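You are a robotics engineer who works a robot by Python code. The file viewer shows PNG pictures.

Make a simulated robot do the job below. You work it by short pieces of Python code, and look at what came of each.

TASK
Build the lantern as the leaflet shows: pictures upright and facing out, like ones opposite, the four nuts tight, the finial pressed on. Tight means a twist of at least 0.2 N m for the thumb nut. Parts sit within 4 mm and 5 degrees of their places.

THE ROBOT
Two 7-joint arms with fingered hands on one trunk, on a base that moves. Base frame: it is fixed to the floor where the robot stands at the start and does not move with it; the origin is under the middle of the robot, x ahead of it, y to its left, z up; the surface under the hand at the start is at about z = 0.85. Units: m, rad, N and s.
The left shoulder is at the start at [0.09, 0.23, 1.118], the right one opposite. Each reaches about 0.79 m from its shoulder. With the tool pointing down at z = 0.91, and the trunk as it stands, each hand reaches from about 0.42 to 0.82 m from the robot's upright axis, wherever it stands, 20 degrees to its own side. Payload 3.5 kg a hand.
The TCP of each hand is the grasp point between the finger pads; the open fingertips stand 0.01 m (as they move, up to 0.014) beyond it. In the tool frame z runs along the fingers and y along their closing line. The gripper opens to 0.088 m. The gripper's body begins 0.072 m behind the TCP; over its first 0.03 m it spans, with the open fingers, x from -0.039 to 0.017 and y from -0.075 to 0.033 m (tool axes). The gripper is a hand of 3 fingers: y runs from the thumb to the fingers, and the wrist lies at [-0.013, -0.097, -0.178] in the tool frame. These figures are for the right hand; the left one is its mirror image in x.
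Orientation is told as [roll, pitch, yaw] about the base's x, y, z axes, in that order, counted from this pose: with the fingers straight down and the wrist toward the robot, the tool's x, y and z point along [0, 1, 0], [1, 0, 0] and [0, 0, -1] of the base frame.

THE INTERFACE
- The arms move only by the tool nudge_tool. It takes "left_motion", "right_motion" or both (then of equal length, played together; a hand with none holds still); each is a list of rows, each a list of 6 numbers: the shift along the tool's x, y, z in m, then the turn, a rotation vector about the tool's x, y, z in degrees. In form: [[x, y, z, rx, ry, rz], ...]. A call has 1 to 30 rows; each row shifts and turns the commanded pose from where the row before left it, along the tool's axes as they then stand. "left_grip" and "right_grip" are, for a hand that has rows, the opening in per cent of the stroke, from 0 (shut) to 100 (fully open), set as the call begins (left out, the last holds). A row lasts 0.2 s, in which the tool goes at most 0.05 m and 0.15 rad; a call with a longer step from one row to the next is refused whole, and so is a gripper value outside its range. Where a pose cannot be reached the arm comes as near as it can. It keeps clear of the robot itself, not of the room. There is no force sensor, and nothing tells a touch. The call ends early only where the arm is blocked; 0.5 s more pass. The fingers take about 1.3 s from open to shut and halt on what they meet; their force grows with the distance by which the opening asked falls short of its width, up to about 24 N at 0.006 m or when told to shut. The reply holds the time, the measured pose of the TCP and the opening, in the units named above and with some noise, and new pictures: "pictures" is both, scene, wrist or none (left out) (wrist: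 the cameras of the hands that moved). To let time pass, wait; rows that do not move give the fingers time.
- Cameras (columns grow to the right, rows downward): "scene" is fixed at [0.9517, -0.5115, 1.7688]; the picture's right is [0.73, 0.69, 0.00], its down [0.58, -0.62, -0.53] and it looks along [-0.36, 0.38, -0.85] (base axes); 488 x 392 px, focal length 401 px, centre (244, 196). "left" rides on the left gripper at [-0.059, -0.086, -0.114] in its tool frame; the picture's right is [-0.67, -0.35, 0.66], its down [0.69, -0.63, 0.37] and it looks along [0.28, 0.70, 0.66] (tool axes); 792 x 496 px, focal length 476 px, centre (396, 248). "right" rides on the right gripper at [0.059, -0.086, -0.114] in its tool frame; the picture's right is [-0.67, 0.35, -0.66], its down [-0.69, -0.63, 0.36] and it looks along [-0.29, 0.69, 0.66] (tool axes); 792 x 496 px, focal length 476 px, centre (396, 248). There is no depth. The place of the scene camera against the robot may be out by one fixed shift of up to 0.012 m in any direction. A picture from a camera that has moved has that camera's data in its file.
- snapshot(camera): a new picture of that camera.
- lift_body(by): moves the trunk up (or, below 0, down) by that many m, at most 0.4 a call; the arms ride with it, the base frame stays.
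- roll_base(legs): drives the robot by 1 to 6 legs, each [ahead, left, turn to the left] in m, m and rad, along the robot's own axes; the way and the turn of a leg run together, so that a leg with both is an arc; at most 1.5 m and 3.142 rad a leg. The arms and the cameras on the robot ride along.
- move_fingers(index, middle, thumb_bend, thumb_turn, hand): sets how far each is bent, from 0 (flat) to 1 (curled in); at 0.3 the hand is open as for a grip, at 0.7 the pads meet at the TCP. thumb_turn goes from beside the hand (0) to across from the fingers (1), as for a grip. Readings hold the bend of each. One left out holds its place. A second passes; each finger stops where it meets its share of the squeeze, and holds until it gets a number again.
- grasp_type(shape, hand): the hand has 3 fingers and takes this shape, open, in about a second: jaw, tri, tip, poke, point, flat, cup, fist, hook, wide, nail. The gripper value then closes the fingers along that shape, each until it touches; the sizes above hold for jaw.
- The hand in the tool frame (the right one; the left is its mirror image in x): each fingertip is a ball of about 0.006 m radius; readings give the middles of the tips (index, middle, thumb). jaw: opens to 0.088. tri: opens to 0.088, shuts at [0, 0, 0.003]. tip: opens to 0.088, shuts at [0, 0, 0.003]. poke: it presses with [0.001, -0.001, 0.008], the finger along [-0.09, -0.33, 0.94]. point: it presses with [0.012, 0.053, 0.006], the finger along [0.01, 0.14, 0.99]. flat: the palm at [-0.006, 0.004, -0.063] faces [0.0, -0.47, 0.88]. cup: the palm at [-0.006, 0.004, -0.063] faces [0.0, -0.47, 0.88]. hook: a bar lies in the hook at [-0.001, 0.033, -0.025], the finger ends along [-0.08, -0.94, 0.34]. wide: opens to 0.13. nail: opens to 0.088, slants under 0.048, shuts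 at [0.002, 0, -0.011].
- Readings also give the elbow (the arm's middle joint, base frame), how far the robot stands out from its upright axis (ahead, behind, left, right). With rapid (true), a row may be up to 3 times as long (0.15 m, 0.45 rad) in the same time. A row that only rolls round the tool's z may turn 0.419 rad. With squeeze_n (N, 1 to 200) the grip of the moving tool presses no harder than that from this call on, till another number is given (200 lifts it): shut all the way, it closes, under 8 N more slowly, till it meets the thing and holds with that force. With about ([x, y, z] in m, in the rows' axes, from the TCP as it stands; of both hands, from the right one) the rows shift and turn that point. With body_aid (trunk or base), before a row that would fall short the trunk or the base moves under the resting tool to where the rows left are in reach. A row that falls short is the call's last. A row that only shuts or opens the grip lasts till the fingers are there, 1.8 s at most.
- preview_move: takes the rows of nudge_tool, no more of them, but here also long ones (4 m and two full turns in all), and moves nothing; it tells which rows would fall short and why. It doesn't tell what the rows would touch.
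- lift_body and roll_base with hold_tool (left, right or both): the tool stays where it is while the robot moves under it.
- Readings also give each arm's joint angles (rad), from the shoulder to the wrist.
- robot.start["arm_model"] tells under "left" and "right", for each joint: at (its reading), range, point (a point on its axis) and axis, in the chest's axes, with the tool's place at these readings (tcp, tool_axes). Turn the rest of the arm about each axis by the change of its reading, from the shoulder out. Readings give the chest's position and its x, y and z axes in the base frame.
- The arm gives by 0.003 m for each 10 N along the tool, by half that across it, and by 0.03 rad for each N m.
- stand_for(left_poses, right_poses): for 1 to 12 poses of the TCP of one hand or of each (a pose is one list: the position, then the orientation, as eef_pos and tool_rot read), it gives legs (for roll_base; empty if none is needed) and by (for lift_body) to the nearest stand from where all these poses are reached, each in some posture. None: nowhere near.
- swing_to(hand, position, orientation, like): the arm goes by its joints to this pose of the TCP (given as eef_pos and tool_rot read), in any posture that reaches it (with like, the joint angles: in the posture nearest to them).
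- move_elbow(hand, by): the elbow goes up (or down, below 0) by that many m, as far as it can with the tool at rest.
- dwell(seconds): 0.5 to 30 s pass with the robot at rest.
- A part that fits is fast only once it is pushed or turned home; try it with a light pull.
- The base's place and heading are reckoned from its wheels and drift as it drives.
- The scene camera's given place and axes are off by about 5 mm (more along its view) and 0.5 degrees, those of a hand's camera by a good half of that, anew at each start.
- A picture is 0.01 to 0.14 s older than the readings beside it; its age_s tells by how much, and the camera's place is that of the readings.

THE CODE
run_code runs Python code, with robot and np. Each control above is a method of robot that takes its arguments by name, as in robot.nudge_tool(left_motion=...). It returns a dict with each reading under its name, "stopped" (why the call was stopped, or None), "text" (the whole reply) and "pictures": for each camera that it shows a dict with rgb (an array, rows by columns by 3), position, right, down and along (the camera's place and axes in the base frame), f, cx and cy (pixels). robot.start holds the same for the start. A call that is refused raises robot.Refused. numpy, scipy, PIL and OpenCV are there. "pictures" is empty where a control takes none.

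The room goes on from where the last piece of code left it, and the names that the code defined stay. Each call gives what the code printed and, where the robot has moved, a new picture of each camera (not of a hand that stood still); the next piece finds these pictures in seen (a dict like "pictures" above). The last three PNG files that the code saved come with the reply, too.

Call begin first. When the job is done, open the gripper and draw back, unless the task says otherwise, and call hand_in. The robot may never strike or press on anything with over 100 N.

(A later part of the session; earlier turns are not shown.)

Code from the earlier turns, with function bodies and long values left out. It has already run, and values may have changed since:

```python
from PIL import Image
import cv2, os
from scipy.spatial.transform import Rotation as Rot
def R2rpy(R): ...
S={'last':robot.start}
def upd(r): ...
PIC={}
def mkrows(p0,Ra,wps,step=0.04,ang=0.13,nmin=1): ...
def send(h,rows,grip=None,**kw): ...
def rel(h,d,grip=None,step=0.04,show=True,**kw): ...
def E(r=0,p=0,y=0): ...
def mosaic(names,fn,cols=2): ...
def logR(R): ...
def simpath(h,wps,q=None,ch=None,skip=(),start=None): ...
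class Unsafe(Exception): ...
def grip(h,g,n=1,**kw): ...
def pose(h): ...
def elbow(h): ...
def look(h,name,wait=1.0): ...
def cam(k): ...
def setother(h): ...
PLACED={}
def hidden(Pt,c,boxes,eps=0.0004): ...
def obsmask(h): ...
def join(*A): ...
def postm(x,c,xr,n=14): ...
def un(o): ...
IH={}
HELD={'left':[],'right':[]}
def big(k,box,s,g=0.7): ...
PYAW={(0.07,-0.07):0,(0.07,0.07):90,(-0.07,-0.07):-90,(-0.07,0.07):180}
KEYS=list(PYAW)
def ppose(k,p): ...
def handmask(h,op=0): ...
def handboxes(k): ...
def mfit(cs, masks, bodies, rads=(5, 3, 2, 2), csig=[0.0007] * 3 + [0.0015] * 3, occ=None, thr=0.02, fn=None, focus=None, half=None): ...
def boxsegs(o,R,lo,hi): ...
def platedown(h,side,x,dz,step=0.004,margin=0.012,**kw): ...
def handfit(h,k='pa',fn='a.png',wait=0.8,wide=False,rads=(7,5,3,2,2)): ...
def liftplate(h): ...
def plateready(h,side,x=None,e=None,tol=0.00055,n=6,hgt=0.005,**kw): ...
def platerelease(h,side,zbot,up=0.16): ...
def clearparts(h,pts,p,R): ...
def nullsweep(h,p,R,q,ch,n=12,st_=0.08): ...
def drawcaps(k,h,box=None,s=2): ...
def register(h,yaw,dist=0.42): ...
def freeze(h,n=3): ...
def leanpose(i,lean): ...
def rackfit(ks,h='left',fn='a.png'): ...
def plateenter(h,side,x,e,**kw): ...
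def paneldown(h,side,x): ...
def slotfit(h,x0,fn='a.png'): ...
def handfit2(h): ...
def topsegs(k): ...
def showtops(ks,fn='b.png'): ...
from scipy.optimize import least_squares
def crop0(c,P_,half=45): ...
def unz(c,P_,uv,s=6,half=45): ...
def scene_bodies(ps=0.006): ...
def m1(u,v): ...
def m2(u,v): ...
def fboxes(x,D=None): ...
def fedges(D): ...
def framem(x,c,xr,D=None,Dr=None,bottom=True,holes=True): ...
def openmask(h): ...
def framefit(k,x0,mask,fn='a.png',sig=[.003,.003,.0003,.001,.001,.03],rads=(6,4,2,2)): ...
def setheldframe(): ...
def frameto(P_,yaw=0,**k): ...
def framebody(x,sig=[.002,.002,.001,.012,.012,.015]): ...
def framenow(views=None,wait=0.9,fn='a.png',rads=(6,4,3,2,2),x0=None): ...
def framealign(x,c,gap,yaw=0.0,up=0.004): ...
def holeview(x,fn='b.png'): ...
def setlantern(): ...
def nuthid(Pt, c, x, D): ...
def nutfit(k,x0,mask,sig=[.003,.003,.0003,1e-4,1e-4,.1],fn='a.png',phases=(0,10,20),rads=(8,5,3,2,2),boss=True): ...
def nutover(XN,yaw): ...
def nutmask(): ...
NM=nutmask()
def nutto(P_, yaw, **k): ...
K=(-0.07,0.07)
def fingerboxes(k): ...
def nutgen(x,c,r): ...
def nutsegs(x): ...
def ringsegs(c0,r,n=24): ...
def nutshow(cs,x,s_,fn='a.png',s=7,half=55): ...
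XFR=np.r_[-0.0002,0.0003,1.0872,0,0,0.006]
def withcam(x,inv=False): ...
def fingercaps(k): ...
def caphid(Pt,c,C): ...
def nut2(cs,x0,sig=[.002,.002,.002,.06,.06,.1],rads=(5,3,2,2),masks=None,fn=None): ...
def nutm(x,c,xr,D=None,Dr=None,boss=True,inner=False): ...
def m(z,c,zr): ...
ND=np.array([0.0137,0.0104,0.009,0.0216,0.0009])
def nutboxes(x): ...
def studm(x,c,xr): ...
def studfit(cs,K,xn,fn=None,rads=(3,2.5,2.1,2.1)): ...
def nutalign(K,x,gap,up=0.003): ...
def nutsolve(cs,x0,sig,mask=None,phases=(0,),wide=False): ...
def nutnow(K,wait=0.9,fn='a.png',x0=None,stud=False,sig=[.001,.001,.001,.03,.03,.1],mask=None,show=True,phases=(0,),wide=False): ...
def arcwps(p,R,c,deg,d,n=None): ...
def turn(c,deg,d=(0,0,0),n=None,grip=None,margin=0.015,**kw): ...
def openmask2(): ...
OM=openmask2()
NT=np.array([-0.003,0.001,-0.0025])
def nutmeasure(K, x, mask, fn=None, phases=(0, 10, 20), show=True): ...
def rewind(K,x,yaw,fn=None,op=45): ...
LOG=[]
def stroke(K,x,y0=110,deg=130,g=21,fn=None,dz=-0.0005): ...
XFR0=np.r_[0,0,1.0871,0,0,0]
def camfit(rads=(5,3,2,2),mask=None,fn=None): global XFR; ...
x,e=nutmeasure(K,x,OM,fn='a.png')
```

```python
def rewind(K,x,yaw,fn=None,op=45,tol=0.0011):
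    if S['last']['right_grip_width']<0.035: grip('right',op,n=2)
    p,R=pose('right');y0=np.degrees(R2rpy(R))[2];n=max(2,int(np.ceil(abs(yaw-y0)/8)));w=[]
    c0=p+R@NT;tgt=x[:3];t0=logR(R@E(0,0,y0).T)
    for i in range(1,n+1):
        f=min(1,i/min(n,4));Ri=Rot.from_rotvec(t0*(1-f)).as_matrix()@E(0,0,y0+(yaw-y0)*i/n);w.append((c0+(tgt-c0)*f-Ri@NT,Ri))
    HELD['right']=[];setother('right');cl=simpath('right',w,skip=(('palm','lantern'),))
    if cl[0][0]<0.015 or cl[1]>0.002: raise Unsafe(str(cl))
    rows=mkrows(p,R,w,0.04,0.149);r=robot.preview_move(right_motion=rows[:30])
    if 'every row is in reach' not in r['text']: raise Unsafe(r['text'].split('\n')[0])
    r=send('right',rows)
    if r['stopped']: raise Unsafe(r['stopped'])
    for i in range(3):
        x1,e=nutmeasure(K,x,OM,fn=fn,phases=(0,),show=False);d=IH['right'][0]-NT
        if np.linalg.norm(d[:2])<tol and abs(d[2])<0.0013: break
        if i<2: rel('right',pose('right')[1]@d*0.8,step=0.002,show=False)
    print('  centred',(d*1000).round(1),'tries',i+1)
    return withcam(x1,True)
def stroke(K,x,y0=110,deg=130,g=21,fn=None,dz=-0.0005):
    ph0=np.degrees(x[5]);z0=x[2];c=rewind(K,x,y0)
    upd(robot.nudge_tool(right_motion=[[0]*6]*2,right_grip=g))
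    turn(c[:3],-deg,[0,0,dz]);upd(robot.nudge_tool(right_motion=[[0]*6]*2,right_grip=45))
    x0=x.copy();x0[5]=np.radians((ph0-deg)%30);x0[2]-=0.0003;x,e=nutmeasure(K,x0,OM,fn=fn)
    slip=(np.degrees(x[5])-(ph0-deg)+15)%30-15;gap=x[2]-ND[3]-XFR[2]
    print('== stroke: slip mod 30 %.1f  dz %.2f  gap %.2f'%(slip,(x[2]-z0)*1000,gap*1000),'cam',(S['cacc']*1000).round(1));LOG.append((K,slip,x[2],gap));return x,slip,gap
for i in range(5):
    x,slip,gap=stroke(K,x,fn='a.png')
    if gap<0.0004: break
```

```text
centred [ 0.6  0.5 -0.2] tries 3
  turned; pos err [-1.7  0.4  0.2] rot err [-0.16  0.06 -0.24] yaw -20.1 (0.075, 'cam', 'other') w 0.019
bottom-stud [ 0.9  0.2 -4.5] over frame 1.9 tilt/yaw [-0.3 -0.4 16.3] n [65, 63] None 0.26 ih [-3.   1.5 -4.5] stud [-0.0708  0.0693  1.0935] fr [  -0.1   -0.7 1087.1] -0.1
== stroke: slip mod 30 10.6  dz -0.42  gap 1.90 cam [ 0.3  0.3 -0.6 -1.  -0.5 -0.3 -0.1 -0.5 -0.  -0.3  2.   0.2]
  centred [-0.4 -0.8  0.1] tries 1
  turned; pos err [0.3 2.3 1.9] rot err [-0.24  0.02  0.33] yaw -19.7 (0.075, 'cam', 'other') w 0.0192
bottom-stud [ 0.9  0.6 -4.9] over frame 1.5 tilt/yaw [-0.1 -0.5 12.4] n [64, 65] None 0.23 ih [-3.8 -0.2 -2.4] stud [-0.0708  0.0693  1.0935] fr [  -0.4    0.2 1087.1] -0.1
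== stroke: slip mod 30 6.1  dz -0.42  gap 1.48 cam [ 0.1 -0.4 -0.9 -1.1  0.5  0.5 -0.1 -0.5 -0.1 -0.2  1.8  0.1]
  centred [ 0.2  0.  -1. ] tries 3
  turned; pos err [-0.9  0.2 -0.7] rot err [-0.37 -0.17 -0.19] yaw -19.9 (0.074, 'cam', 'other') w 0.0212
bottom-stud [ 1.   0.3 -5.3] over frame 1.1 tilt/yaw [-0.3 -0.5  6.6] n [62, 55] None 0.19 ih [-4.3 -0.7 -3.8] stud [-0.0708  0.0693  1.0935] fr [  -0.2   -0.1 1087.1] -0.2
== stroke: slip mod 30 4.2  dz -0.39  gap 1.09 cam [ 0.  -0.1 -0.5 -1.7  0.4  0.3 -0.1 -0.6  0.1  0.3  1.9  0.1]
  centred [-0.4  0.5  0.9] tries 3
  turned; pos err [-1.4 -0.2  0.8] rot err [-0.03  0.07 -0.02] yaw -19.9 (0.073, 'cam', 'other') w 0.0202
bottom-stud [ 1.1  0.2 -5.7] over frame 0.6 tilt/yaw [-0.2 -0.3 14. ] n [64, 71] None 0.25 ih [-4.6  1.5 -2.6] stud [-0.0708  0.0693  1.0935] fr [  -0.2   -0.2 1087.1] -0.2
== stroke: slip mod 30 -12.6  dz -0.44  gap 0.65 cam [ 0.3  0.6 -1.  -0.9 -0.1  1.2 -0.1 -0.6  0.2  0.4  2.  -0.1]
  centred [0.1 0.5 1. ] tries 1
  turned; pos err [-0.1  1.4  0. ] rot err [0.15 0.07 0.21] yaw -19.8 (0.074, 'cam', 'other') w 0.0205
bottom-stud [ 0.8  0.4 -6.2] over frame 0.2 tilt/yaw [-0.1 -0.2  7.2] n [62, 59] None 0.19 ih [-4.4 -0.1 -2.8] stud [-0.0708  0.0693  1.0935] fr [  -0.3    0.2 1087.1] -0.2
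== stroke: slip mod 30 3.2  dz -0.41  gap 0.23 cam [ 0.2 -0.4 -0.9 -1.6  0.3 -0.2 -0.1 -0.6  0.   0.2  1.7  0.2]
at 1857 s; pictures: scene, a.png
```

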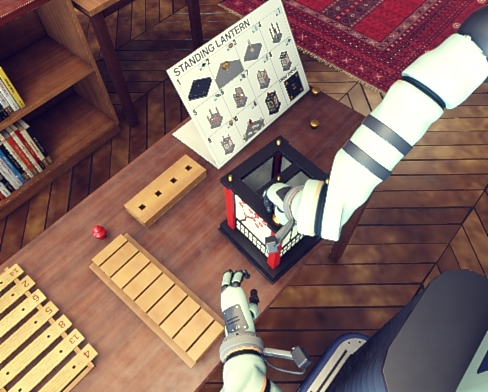

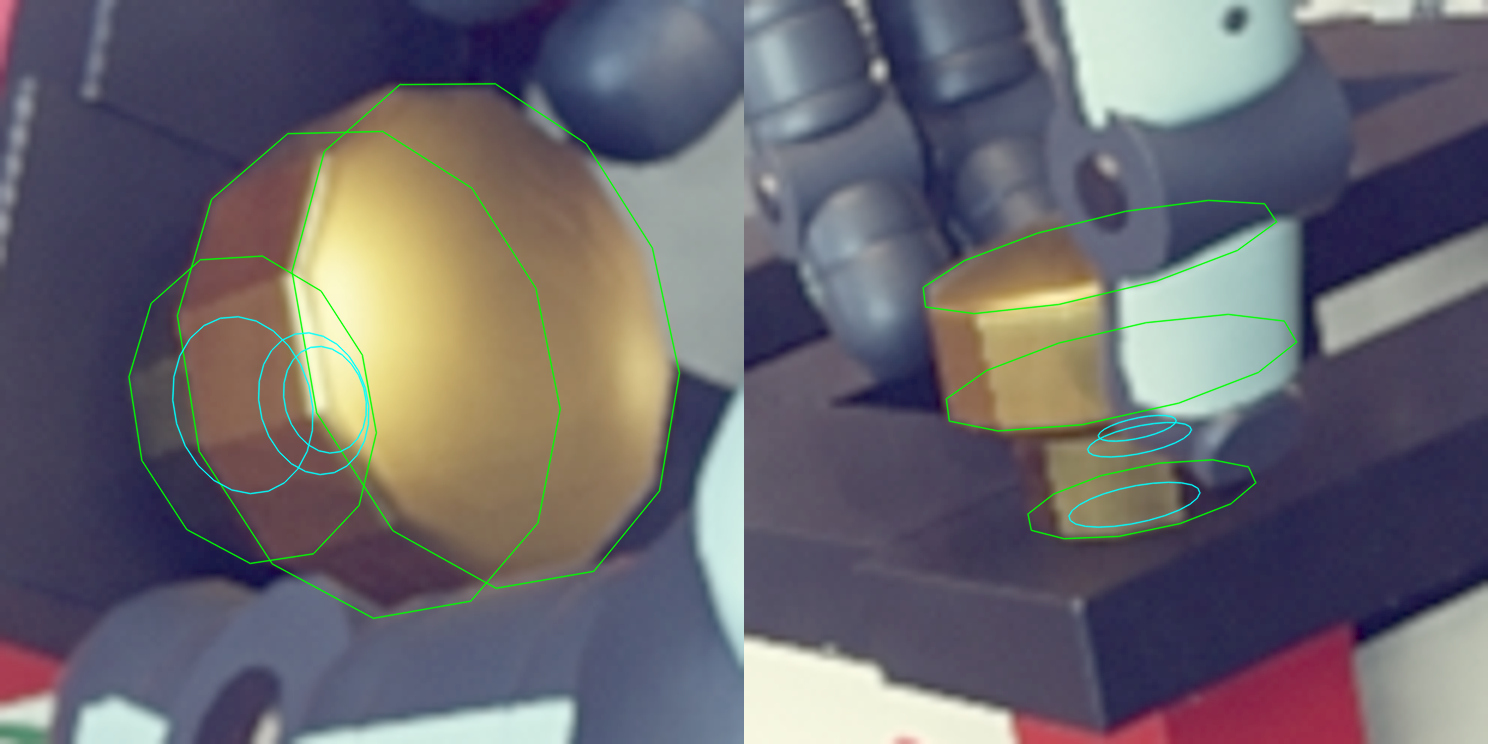

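```python
def steps(K,x,c,n,deg,fn='a.png'):
    out=[]
    for i in range(n):
        ph0=np.degrees(x[5]);w=turn(c[:3],-deg,[0,0,0])
        x0=x.copy();x0[5]=np.radians((ph0-deg)%30);x,e=nutmeasure(K,x0,NM,fn=fn,show=False)
        d=(np.degrees(x[5])-ph0+deg+15)%30-15
        print('   lag %.1f  nut ph %.1f z %.2f'%(d,np.degrees(x[5])%30,(x[2]-ND[3]-XFR[2])*1000),'xy',((x[:2]-K)*1000).round(1),'fr',(XFR[:2]*1000).round(1),np.degrees(XFR[5]).round(2),'post yaw',[round(float(np.degrees(b['x'][5]))-PYAW[K],1) for b in S['B'] if b['name']==K],'camL',(S['cacc'][6:]*1000).round(1),S['last']['right_fingertips'])
    return x
c=rewind(K,x,100);grip('right',21,n=2)
x,e=nutmeasure(K,x,NM,phases=(0,))
x=steps(K,x,c,6,20)
```

```text
centred [-0.6 -0.1  0.4] tries 2
right t 1864.6 p [-0.0715  0.0671  1.1063] rpy [-0.2  0.3 99.6] w 0.0189 q [ 1.61  0.68 -1.48  1.59  2.26 -0.95 -0.31] stop None
bottom-stud [ 0.6 -0.  -6.6] over frame -0.2 tilt/yaw [-0.1 -0.2  9.1] n [21, 54] None 0.25 ih [-2.1  0.3 -1.3] stud [-0.0708  0.0693  1.0935] fr [  -1.7    0.8 1087.1] -0.0
  turned; pos err [-0.9  2.5 -0.1] rot err [ 0.33 -0.12  0.23] yaw 79.8 (0.103, 'wrist', 'lantern') w 0.0212
   lag 0.5  nut ph 19.7 z -0.02 xy [ 0.7 -1.8] fr [-0.3  0.2] -0.44 post yaw [-3.3] camL [ 0.4 -0.5 -0.6 -0.7  2.1 -0. ] [[0.0055, 0.015, 0.0039], [-0.0083, 0.0163, 0.0036], [0.0009, -0.0177, 0.0023]]
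  turned; pos err [ 0.1 -1.3 -0.1] rot err [ 0.02 -0.08 -0.11] yaw 59.7 (0.102, 'cuff', 'lantern') w 0.02
   lag 2.0  nut ph 1.7 z 0.28 xy [ 1.2 -1.1] fr [ 0.2 -0.5] -0.37 post yaw [-1.6] camL [-0.1 -0.5  0.1  0.   2.1  0.2] [[0.0047, 0.0142, 0.0028], [-0.009, 0.016, 0.004], [0.0016, -0.0179, 0.0018]]
  turned; pos err [-0.6  0.5  0.1] rot err [-0.25  0.39  0.18] yaw 39.9 (0.103, 'cuff', 'lantern') w 0.02
   lag 1.1  nut ph 12.8 z 0.04 xy [ 0.6 -1.6] fr [-0.2 -0.9] -0.14 post yaw [1.3] camL [ 0.  -0.5  0.1 -0.2  2.5  0.3] [[0.0052, 0.0148, 0.0034], [-0.0083, 0.0162, 0.0034], [0.0009, -0.018, 0.0029]]
  turned; pos err [0.5 0.9 0.2] rot err [ 0.06 -0.16 -0.34] yaw 19.6 (0.105, 'cuff', 'lantern') w 0.0188
   lag 3.3  nut ph 26.1 z 0.54 xy [-0.4 -0.6] fr [-0.7 -0.5] -0.31 post yaw [0.4] camL [-0.4 -1.2  0.2  0.8  2.1  1.6] [[0.0051, 0.0144, 0.003], [-0.0097, 0.0147, 0.0039], [0.0018, -0.0173, 0.003]]
  turned; pos err [ 0.8 -1.3 -0.5] rot err [ 0.23 -0.    0.11] yaw -0.1 (0.094, 'cam', 'other') w 0.0174
   lag 4.7  nut ph 10.8 z -0.33 xy [ 0.4 -0.8] fr [-2.2 -0.6] -0.42 post yaw [-2.4] camL [-0.1 -0.7 -0.1  0.7  1.6 -0.3] [[0.0053, 0.0139, 0.0031], [-0.0098, 0.0148, 0.004], [0.0002, -0.0186, 0.0032]]
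  turned; pos err [-0.5  0.2  0. ] rot err [-0.16  0.06 -0.17] yaw -20.3 (0.074, 'cam', 'other') w 0.0198
   lag -11.8  nut ph 9.0 z -0.09 xy [-0.4 -0.4] fr [-1.6 -0.3] -0.2 post yaw [-1.2] camL [ 0.2 -0.7  0.2  0.4  2.6  0.2] [[0.0053, 0.0144, 0.0036], [-0.009, 0.0148, 0.0051], [0.0004, -0.0177, 0.0023]]
at 1879 s; pictures: scene, right, a.png
```

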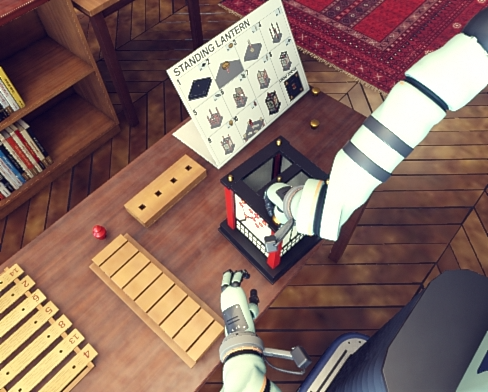

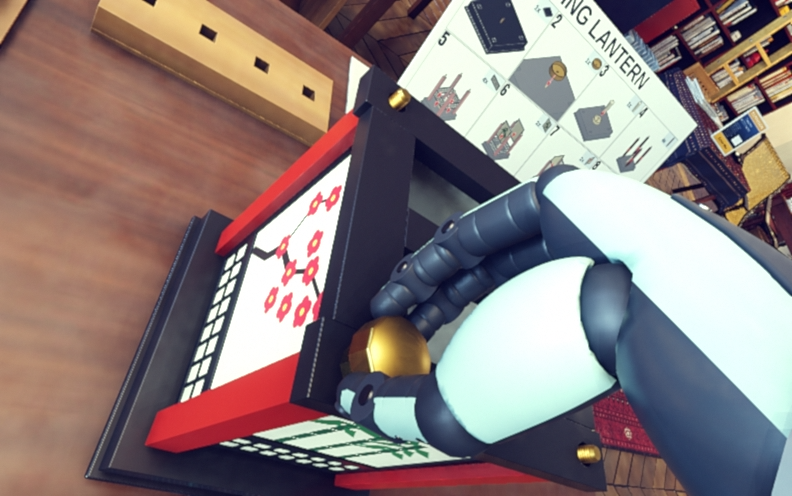

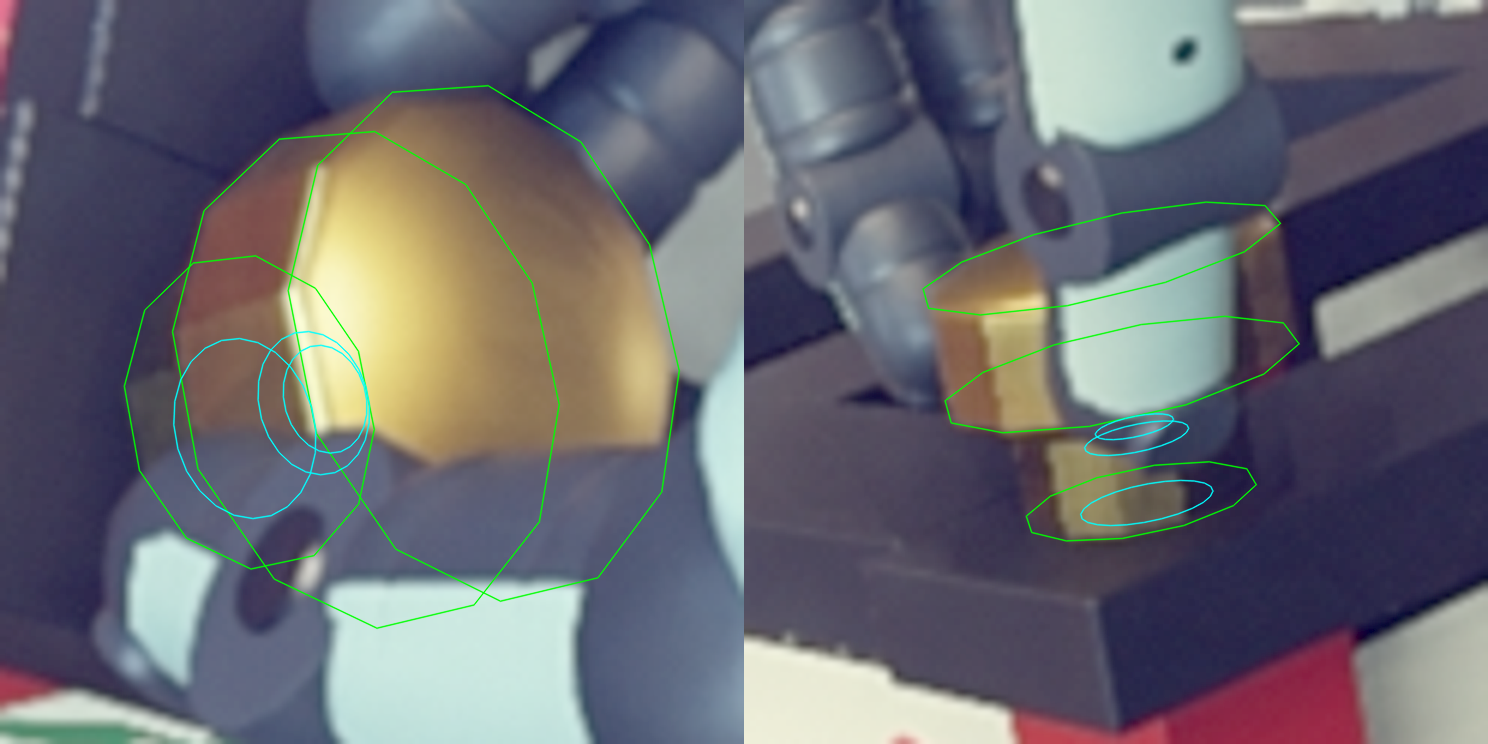

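```python
grip('right',45,n=2);x,e=nutmeasure(K,x,OM,phases=(0,));PIC['Lref']=PIC['pb']
c=rewind(K,x,40);grip('right',0,n=2,squeeze_n=200);x,e=nutmeasure(K,x,NM,phases=(0,))
x=steps(K,x,c,6,6)
```

```text
right t 1880.4 p [-0.0678  0.0719  1.1067] rpy [ -0.1   0.2 -20.3] w 0.0373 q [ 2.23  0.26 -2.03  1.65  1.99 -1.34  2.61] stop None
bottom-stud [ 0.8  0.5 -6.3] over frame 0.1 tilt/yaw [-0.1 -0.5  9.9] n [63, 71] None 0.21 ih [-3.9 -1.3 -3. ] stud [-0.0708  0.0693  1.0935] fr [  -0.9    0.4 1087.1] 0.3
  centred [-0.1 -0.4 -0.9] tries 2
right t 1887.1 p [-0.0728  0.0713  1.1055] rpy [-0.1 -0.1 40. ] w 0.0185 q [ 2.    0.62 -1.89  1.9   1.33 -0.83  1.66] stop None
bottom-stud [ 1.2  0.2 -6.2] over frame 0.2 tilt/yaw [-0.3 -0.2 10.5] n [39, 77] None 0.25 ih [-3.9  1.1 -3.3] stud [-0.0708  0.0693  1.0935] fr [  -0.4    0.3 1087.1] 0.1
  turned; pos err [-0.2 -0.8  0.5] rot err [ 0.01  0.29 -0.07] yaw 34.0 (0.104, 'cuff', 'lantern') w 0.0185
   lag 3.5  nut ph 8.0 z 0.44 xy [ 1.4 -1.3] fr [ 0.3 -1. ] -0.27 post yaw [0.8] camL [-0.1 -0.9 -0.1  0.5  1.6  0.4] [[0.0044, 0.0144, 0.0026], [-0.0091, 0.0168, 0.0024], [-0.0013, -0.0142, 0.0006]]
  turned; pos err [0.7 0.7 0. ] rot err [-0.01 -0.46 -0.13] yaw 27.9 (0.105, 'cuff', 'lantern') w 0.0177
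   lag -4.7  nut ph 27.3 z 0.79 xy [ 1.5 -1. ] fr [ 0.5 -1.1] -0.43 post yaw [-0.3] camL [-0.6 -1.1 -0.5  0.9  0.2  0.6] [[0.004, 0.0151, 0.0038], [-0.0099, 0.0169, 0.0029], [0.0016, -0.0133, 0.0021]]
  turned; pos err [-0.8 -0.3  0. ] rot err [-0.02  0.05  0.39] yaw 22.3 (0.106, 'cuff', 'lantern') w 0.0175
   lag 0.7  nut ph 22.0 z 0.13 xy [ 1.2 -2.2] fr [-0.5 -0.4] -0.96 post yaw [-0.4] camL [-0.2 -0.4 -0.6 -0.6  0.8  2.1] [[0.004, 0.0151, 0.0038], [-0.0099, 0.0169, 0.0029], [0.0, -0.0142, 0.0017]]
  turned; pos err [-0.6  0.2 -0.1] rot err [ 0.01  0.18 -0.13] yaw 16.1 (0.106, 'cuff', 'lantern') w 0.0174
   lag 1.2  nut ph 17.2 z 0.23 xy [ 0.7 -2.4] fr [-0.9 -1. ] -0.85 post yaw [0.3] camL [-0.1 -0.1 -0.4 -1.7  1.9  2.1] [[0.0039, 0.0137, 0.0037], [-0.0099, 0.0169, 0.0029], [0.0, -0.0142, 0.0017]]
  turned; pos err [ 1.2  1.4 -0.3] rot err [0.06 0.01 0.21] yaw 10.2 (0.106, 'cuff', 'lantern') w 0.0177
   lag 5.3  nut ph 16.5 z 0.26 xy [ 0.7 -2.6] fr [-1.2 -1.1] -1.36 post yaw [-1.4] camL [-0.  -0.1 -0.4 -0.4  1.2  1.2] [[0.006, 0.0124, 0.0041], [-0.0099, 0.0169, 0.0029], [-0.0009, -0.0149, 0.0028]]
  turned; pos err [-0.1 -0.9  1.1] rot err [-0.07  0.17  0.27] yaw 4.5 (0.101, 'cam', 'other') w 0.0177
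   lag 0.1  nut ph 10.6 z -0.50 xy [ 0.8 -3.1] fr [-2.6  0.9] -0.33 post yaw [-1.4] camL [ 0.3 -0.3 -1.2 -0.8  1.1  0.9] [[0.0066, 0.0122, 0.0036], [-0.0099, 0.0169, 0.0029], [-0.0009, -0.0149, 0.0028]]
at 1898 s; pictures: scene, right, a.png
```

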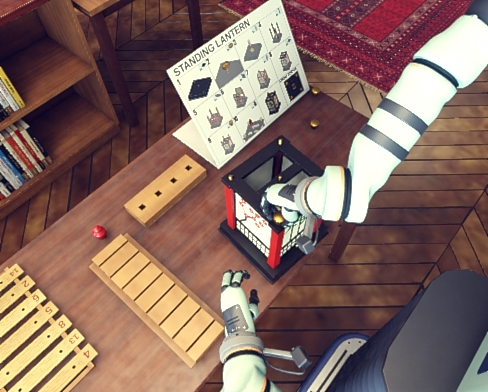

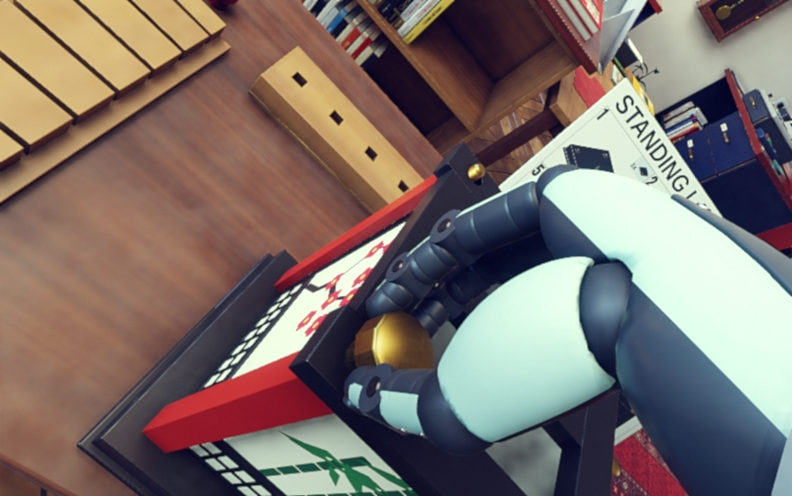

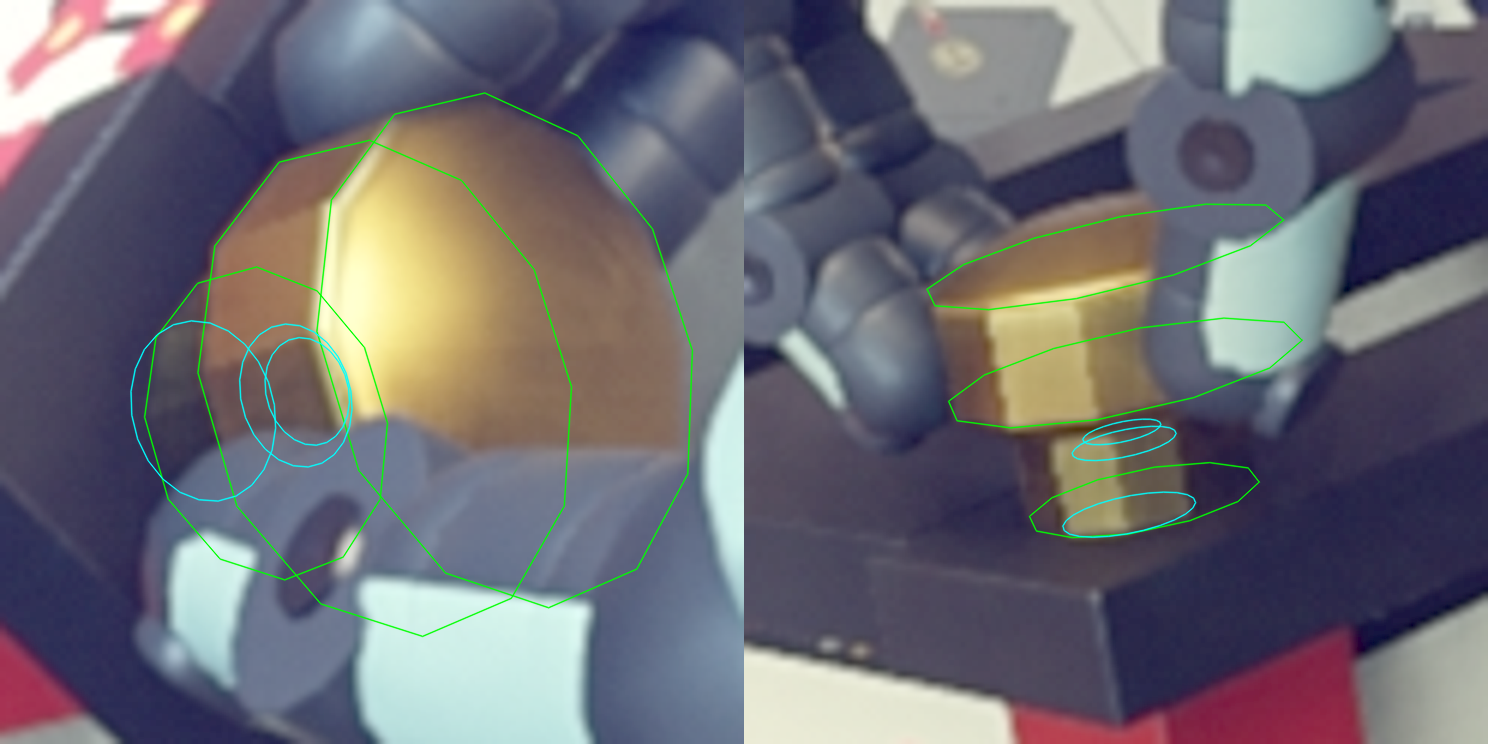

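```python
def avgpose(h='right',n=6):
    P_=[];Rs=[];Q=[]
    for i in range(n):
        upd(robot.dwell(seconds=0.5));p,R=pose(h);P_.append(p);Rs.append(R);Q.append(S['last'][h+'_joint angles'])
    Rm=Rot.from_matrix(Rs).mean().as_matrix();sd=np.std([logR(R@Rm.T) for R in Rs],0)
    return np.mean(P_,0),Rm,np.mean(Q,0),sd
def springback(op=45):
    a=avgpose();upd(robot.nudge_tool(right_motion=[[0]*6]*2,right_grip=op));b=avgpose()
    rv=logR(b[1]@a[1].T);print('  spring back: mm',((b[0]-a[0])*1000).round(2),'mrad',(rv*1000).round(1),'sd',(a[3]*1000).round(1),(b[3]*1000).round(1),'dq',((b[2]-a[2])*1000).round(1),'=> torque %.2f'%(-rv[2]/0.03));return rv
springback();x,e=nutmeasure(K,x,OM,phases=(0,10,20),fn='a.png')
A=np.asarray(PIC['Lref']['rgb'],float);B_=np.asarray(PIC['pb']['rgb'],float);Image.fromarray(np.dstack([A[...,1],B_[...,1],B_[...,1]]).astype(np.uint8)[60:,400:]).resize((980,1090)).save('b.png')
```

```text
spring back: mm [0.29 0.45 0.17] mrad [-0.  -0.  -3.3] sd [0.  0.  0.9] [0. 0. 0.] dq [ 2.  -4.   0.3 -4.   5.7 -2.   2.7] => torque 0.11
bottom-stud [ 0.9  0.3 -6.7] over frame -0.3 tilt/yaw [-0.2 -0.1 40.5] n [69, 91] None 0.22 ih [-3.   0.2 -2.3] stud [-0.0708  0.0693  1.0935] fr [  -2.3   -0.1 1087.1] -0.1
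at 1906 s; pictures: scene, right, a.png, b.png
```

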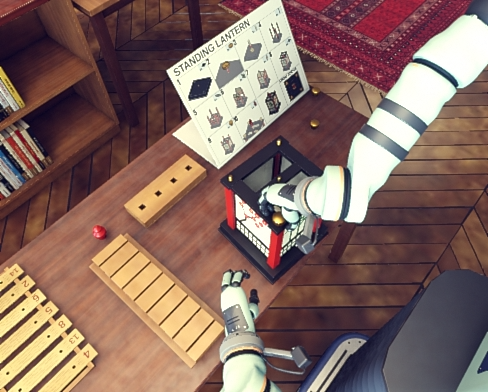

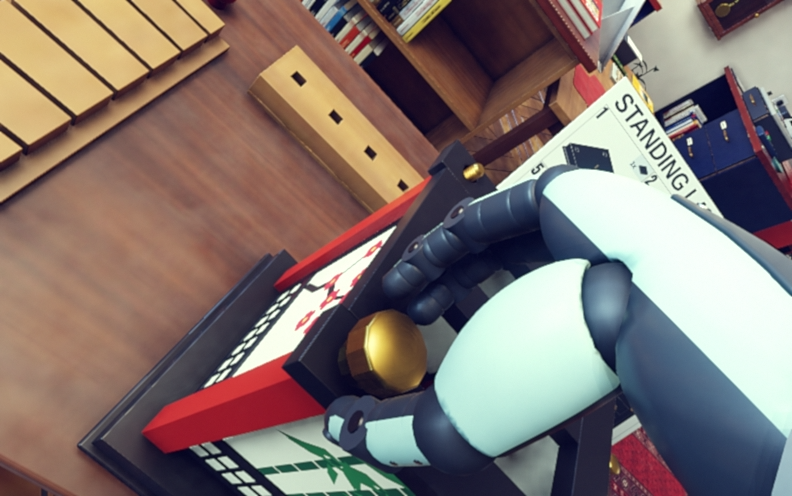

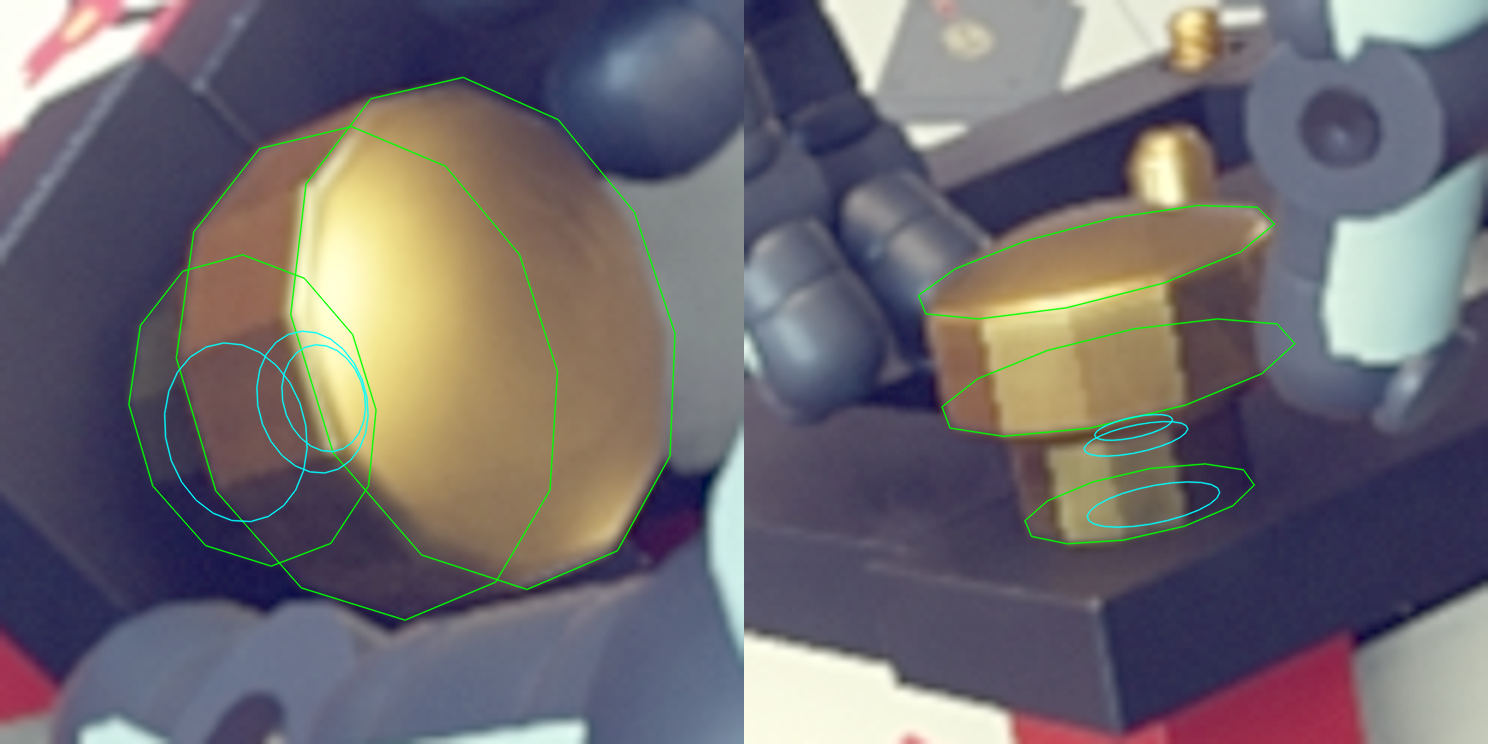

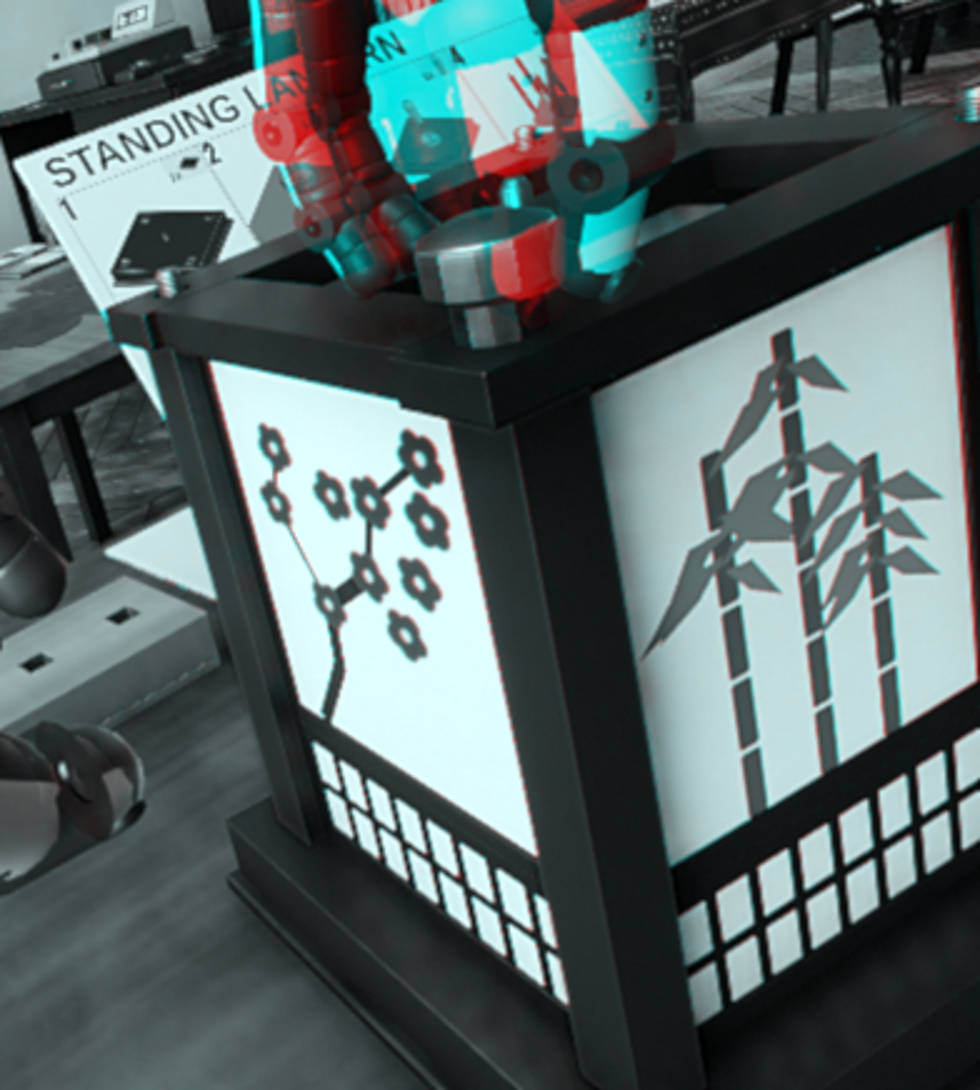

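```python
def imrot(a,b):
    # rotation of the right camera between two pictures, from far features
    A=cv2.cvtColor(np.asarray(PIC[a]['rgb'],np.uint8),cv2.COLOR_RGB2GRAY);B_=cv2.cvtColor(np.asarray(PIC[b]['rgb'],np.uint8),cv2.COLOR_RGB2GRAY)
    c=cam(a);m=cv2.erode(openmask('right')&handmask('right'),np.ones((25,25),np.uint8))
    p0=cv2.goodFeaturesToTrack(A,500,0.01,7,mask=m);B_=np.clip(B_*(A[m>0].mean()/B_[m>0].mean()),0,255).astype(np.uint8)
    p1,ok,err=cv2.calcOpticalFlowPyrLK(A,B_,p0,None,winSize=(17,17),maxLevel=2);p0=p0[ok[:,0]>0,0];p1=p1[ok[:,0]>0,0]
    Rc=np.array([c['right'],c['down'],c['along']]).T
    def rays(p): d=np.c_[(p[:,0]-c['cx'])/c['f'],(p[:,1]-c['cy'])/c['f'],np.ones(len(p))];return d/np.linalg.norm(d,axis=1)[:,None]@Rc.T
    d0,d1=rays(p0),rays(p1);o=c['position']
    # rough depth: table plane if the ray meets the table, else far; drop the lantern
    t=np.where(d0[:,2]<-0.05,(0.85-o[2])/np.minimum(d0[:,2],-0.05),3.);q=o+d0*t[:,None];on=(q[:,0]>-0.11)&(q[:,0]<0.42)&(q[:,1]>-0.5)&(q[:,1]<1.2)&(t<3);t=np.where(on,t,2.5)
    keep=~hidden(o+d0*1.0,c,[(np.zeros(3),np.eye(3),[-0.11,-0.11,0.85],[0.11,0.11,1.12]),(np.zeros(3),np.eye(3),[0.23,-0.47,0.85],[0.45,0.02,1.12])])
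    d0,d1,t=d0[keep],d1[keep],t[keep]
    def res(z):
        v=(d0*t[:,None]-z[3:])@Rot.from_rotvec(z[:3]).as_matrix();v/=np.linalg.norm(v,axis=1)[:,None];return np.r_[((v-d1)*476).ravel(),z[3:]/0.002*0.2]
    r=least_squares(res,np.zeros(6),loss='cauchy',f_scale=0.15,x_scale=0.001)
    return r.x,len(t),np.median(np.abs(r.fun))
def springback(op=45):
    look('right','s0',0);look('right','s1',0.8);upd(robot.nudge_tool(right_motion=[[0]*6]*2,right_grip=op));look('right','s2',0.8)
    z0,n,e=imrot('s0','s2');z1,n,e=imrot('s1','s2')
    print('  spring back mrad',(z0[:3]*1000).round(1),(z1[:3]*1000).round(1),'mm',(z0[3:]*1000).round(1),n,e.round(2),'=> torque %.2f %.2f'%(-z0[2]/0.03,-z1[2]/0.03));return -z0[2]/0.03
def tighten(K,x,y0,deg,g=0,fn='a.png'):
    ph0=np.degrees(x[5]);c=rewind(K,x,y0);upd(robot.nudge_tool(right_motion=[[0]*6]*2,right_grip=g,squeeze_n=200))
    turn(c[:3],-deg,[0,0,0],n=int(np.ceil(deg/3)));T=springback()
    x0=x.copy();x0[5]=np.radians((ph0-deg/2)%30);x,e=nutmeasure(K,x0,OM,fn=fn)
    print('== nut turned (mod 30) %.1f of %.0f'%((ph0-np.degrees(x[5])+3)%30-3,deg),'camL',(S['cacc'][6:]*1000).round(1));return x,T
x,T=tighten(K,x,15,22)
```

```text
centred [-0.5  0.5 -1.2] tries 1
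  turned; pos err [1.1 0.8 0.4] rot err [ 0.1  -0.13 -0.01] yaw -6.9 (0.083, 'cam', 'other') w 0.0182
  spring back mrad [-0.3  1.3 -4.2] [-0.   1.  -4.4] mm [ 0.2 -1.1  0.1] 153 0.04 => torque 0.14 0.15
bottom-stud [ 0.7  0.4 -6.4] over frame 0.0 tilt/yaw [-0.3 -0.1 30.3] n [65, 74] None 0.21 ih [-3.6  1.5 -3. ] stud [-0.0708  0.0693  1.0935] fr [  -2.    -0.4 1087.1] -0.3
== nut turned (mod 30) 10.1 of 22 camL [-0.4 -0.5  1.   1.3  2.3  0.6]
at 1916 s; pictures: scene, right, a.png
```

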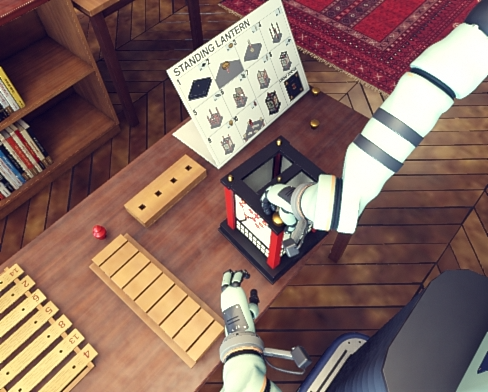

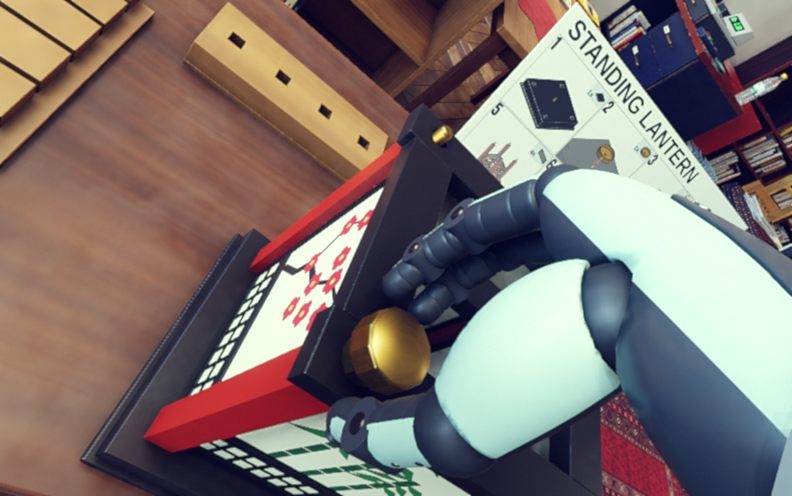

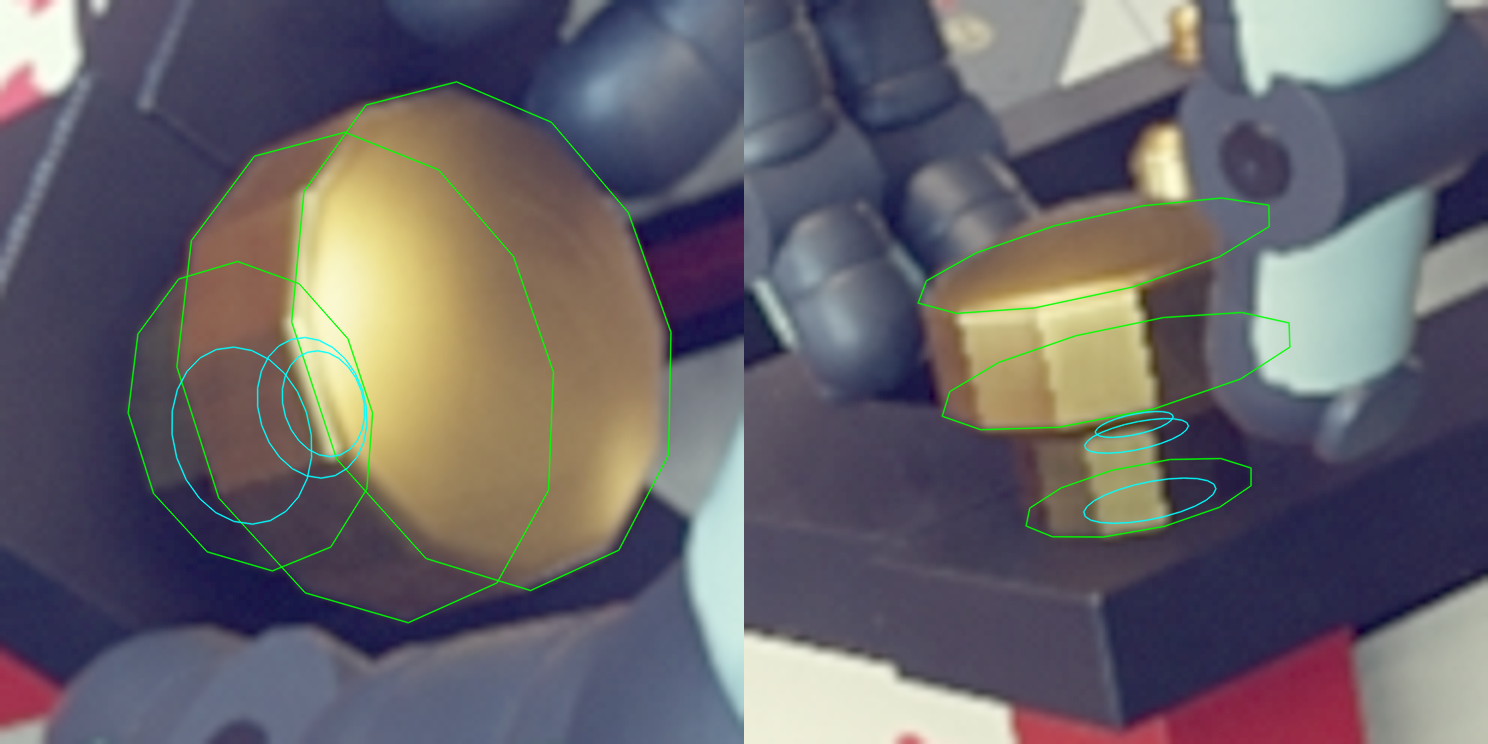

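```python
x,T=tighten(K,x,28,40);print(PIC['s0']['tips'])
mosaic([big('s0',[320,270,460,430],5),big('s2',[320,270,460,430],5)],'b.png',2)
```

```text
centred [-0.1  0.7 -0.8] tries 2
  turned; pos err [ 2.7 -2.4 -0.5] rot err [ 0.03 -0.12 -0.  ] yaw -11.9 (0.082, 'cam', 'other') w 0.0087
  spring back mrad [-0.1  1.9 -0.1] [0.7 1.8 0.1] mm [-2.1  0.2 -0.3] 156 0.04 => torque 0.00 -0.00
bottom-stud [ 0.6  0.5 -6.2] over frame 0.2 tilt/yaw [-0.3 -0.2 37.1] n [70, 60] None 0.23 ih [-3.2 -0.5 -2.6] stud [-0.0708  0.0693  1.0935] fr [  -1.4    0.  1087.1] 0.1
== nut turned (mod 30) 23.2 of 40 camL [ 0.1 -0.9  1.1 -0.2  2.5  0.1]
[[0.0071, 0.0045, 0.0021], [-0.0089, 0.0077, 0.0017], [0.01, 0.0019, -0.0029]]
at 1929 s; pictures: scene, right, a.png, b.png
```

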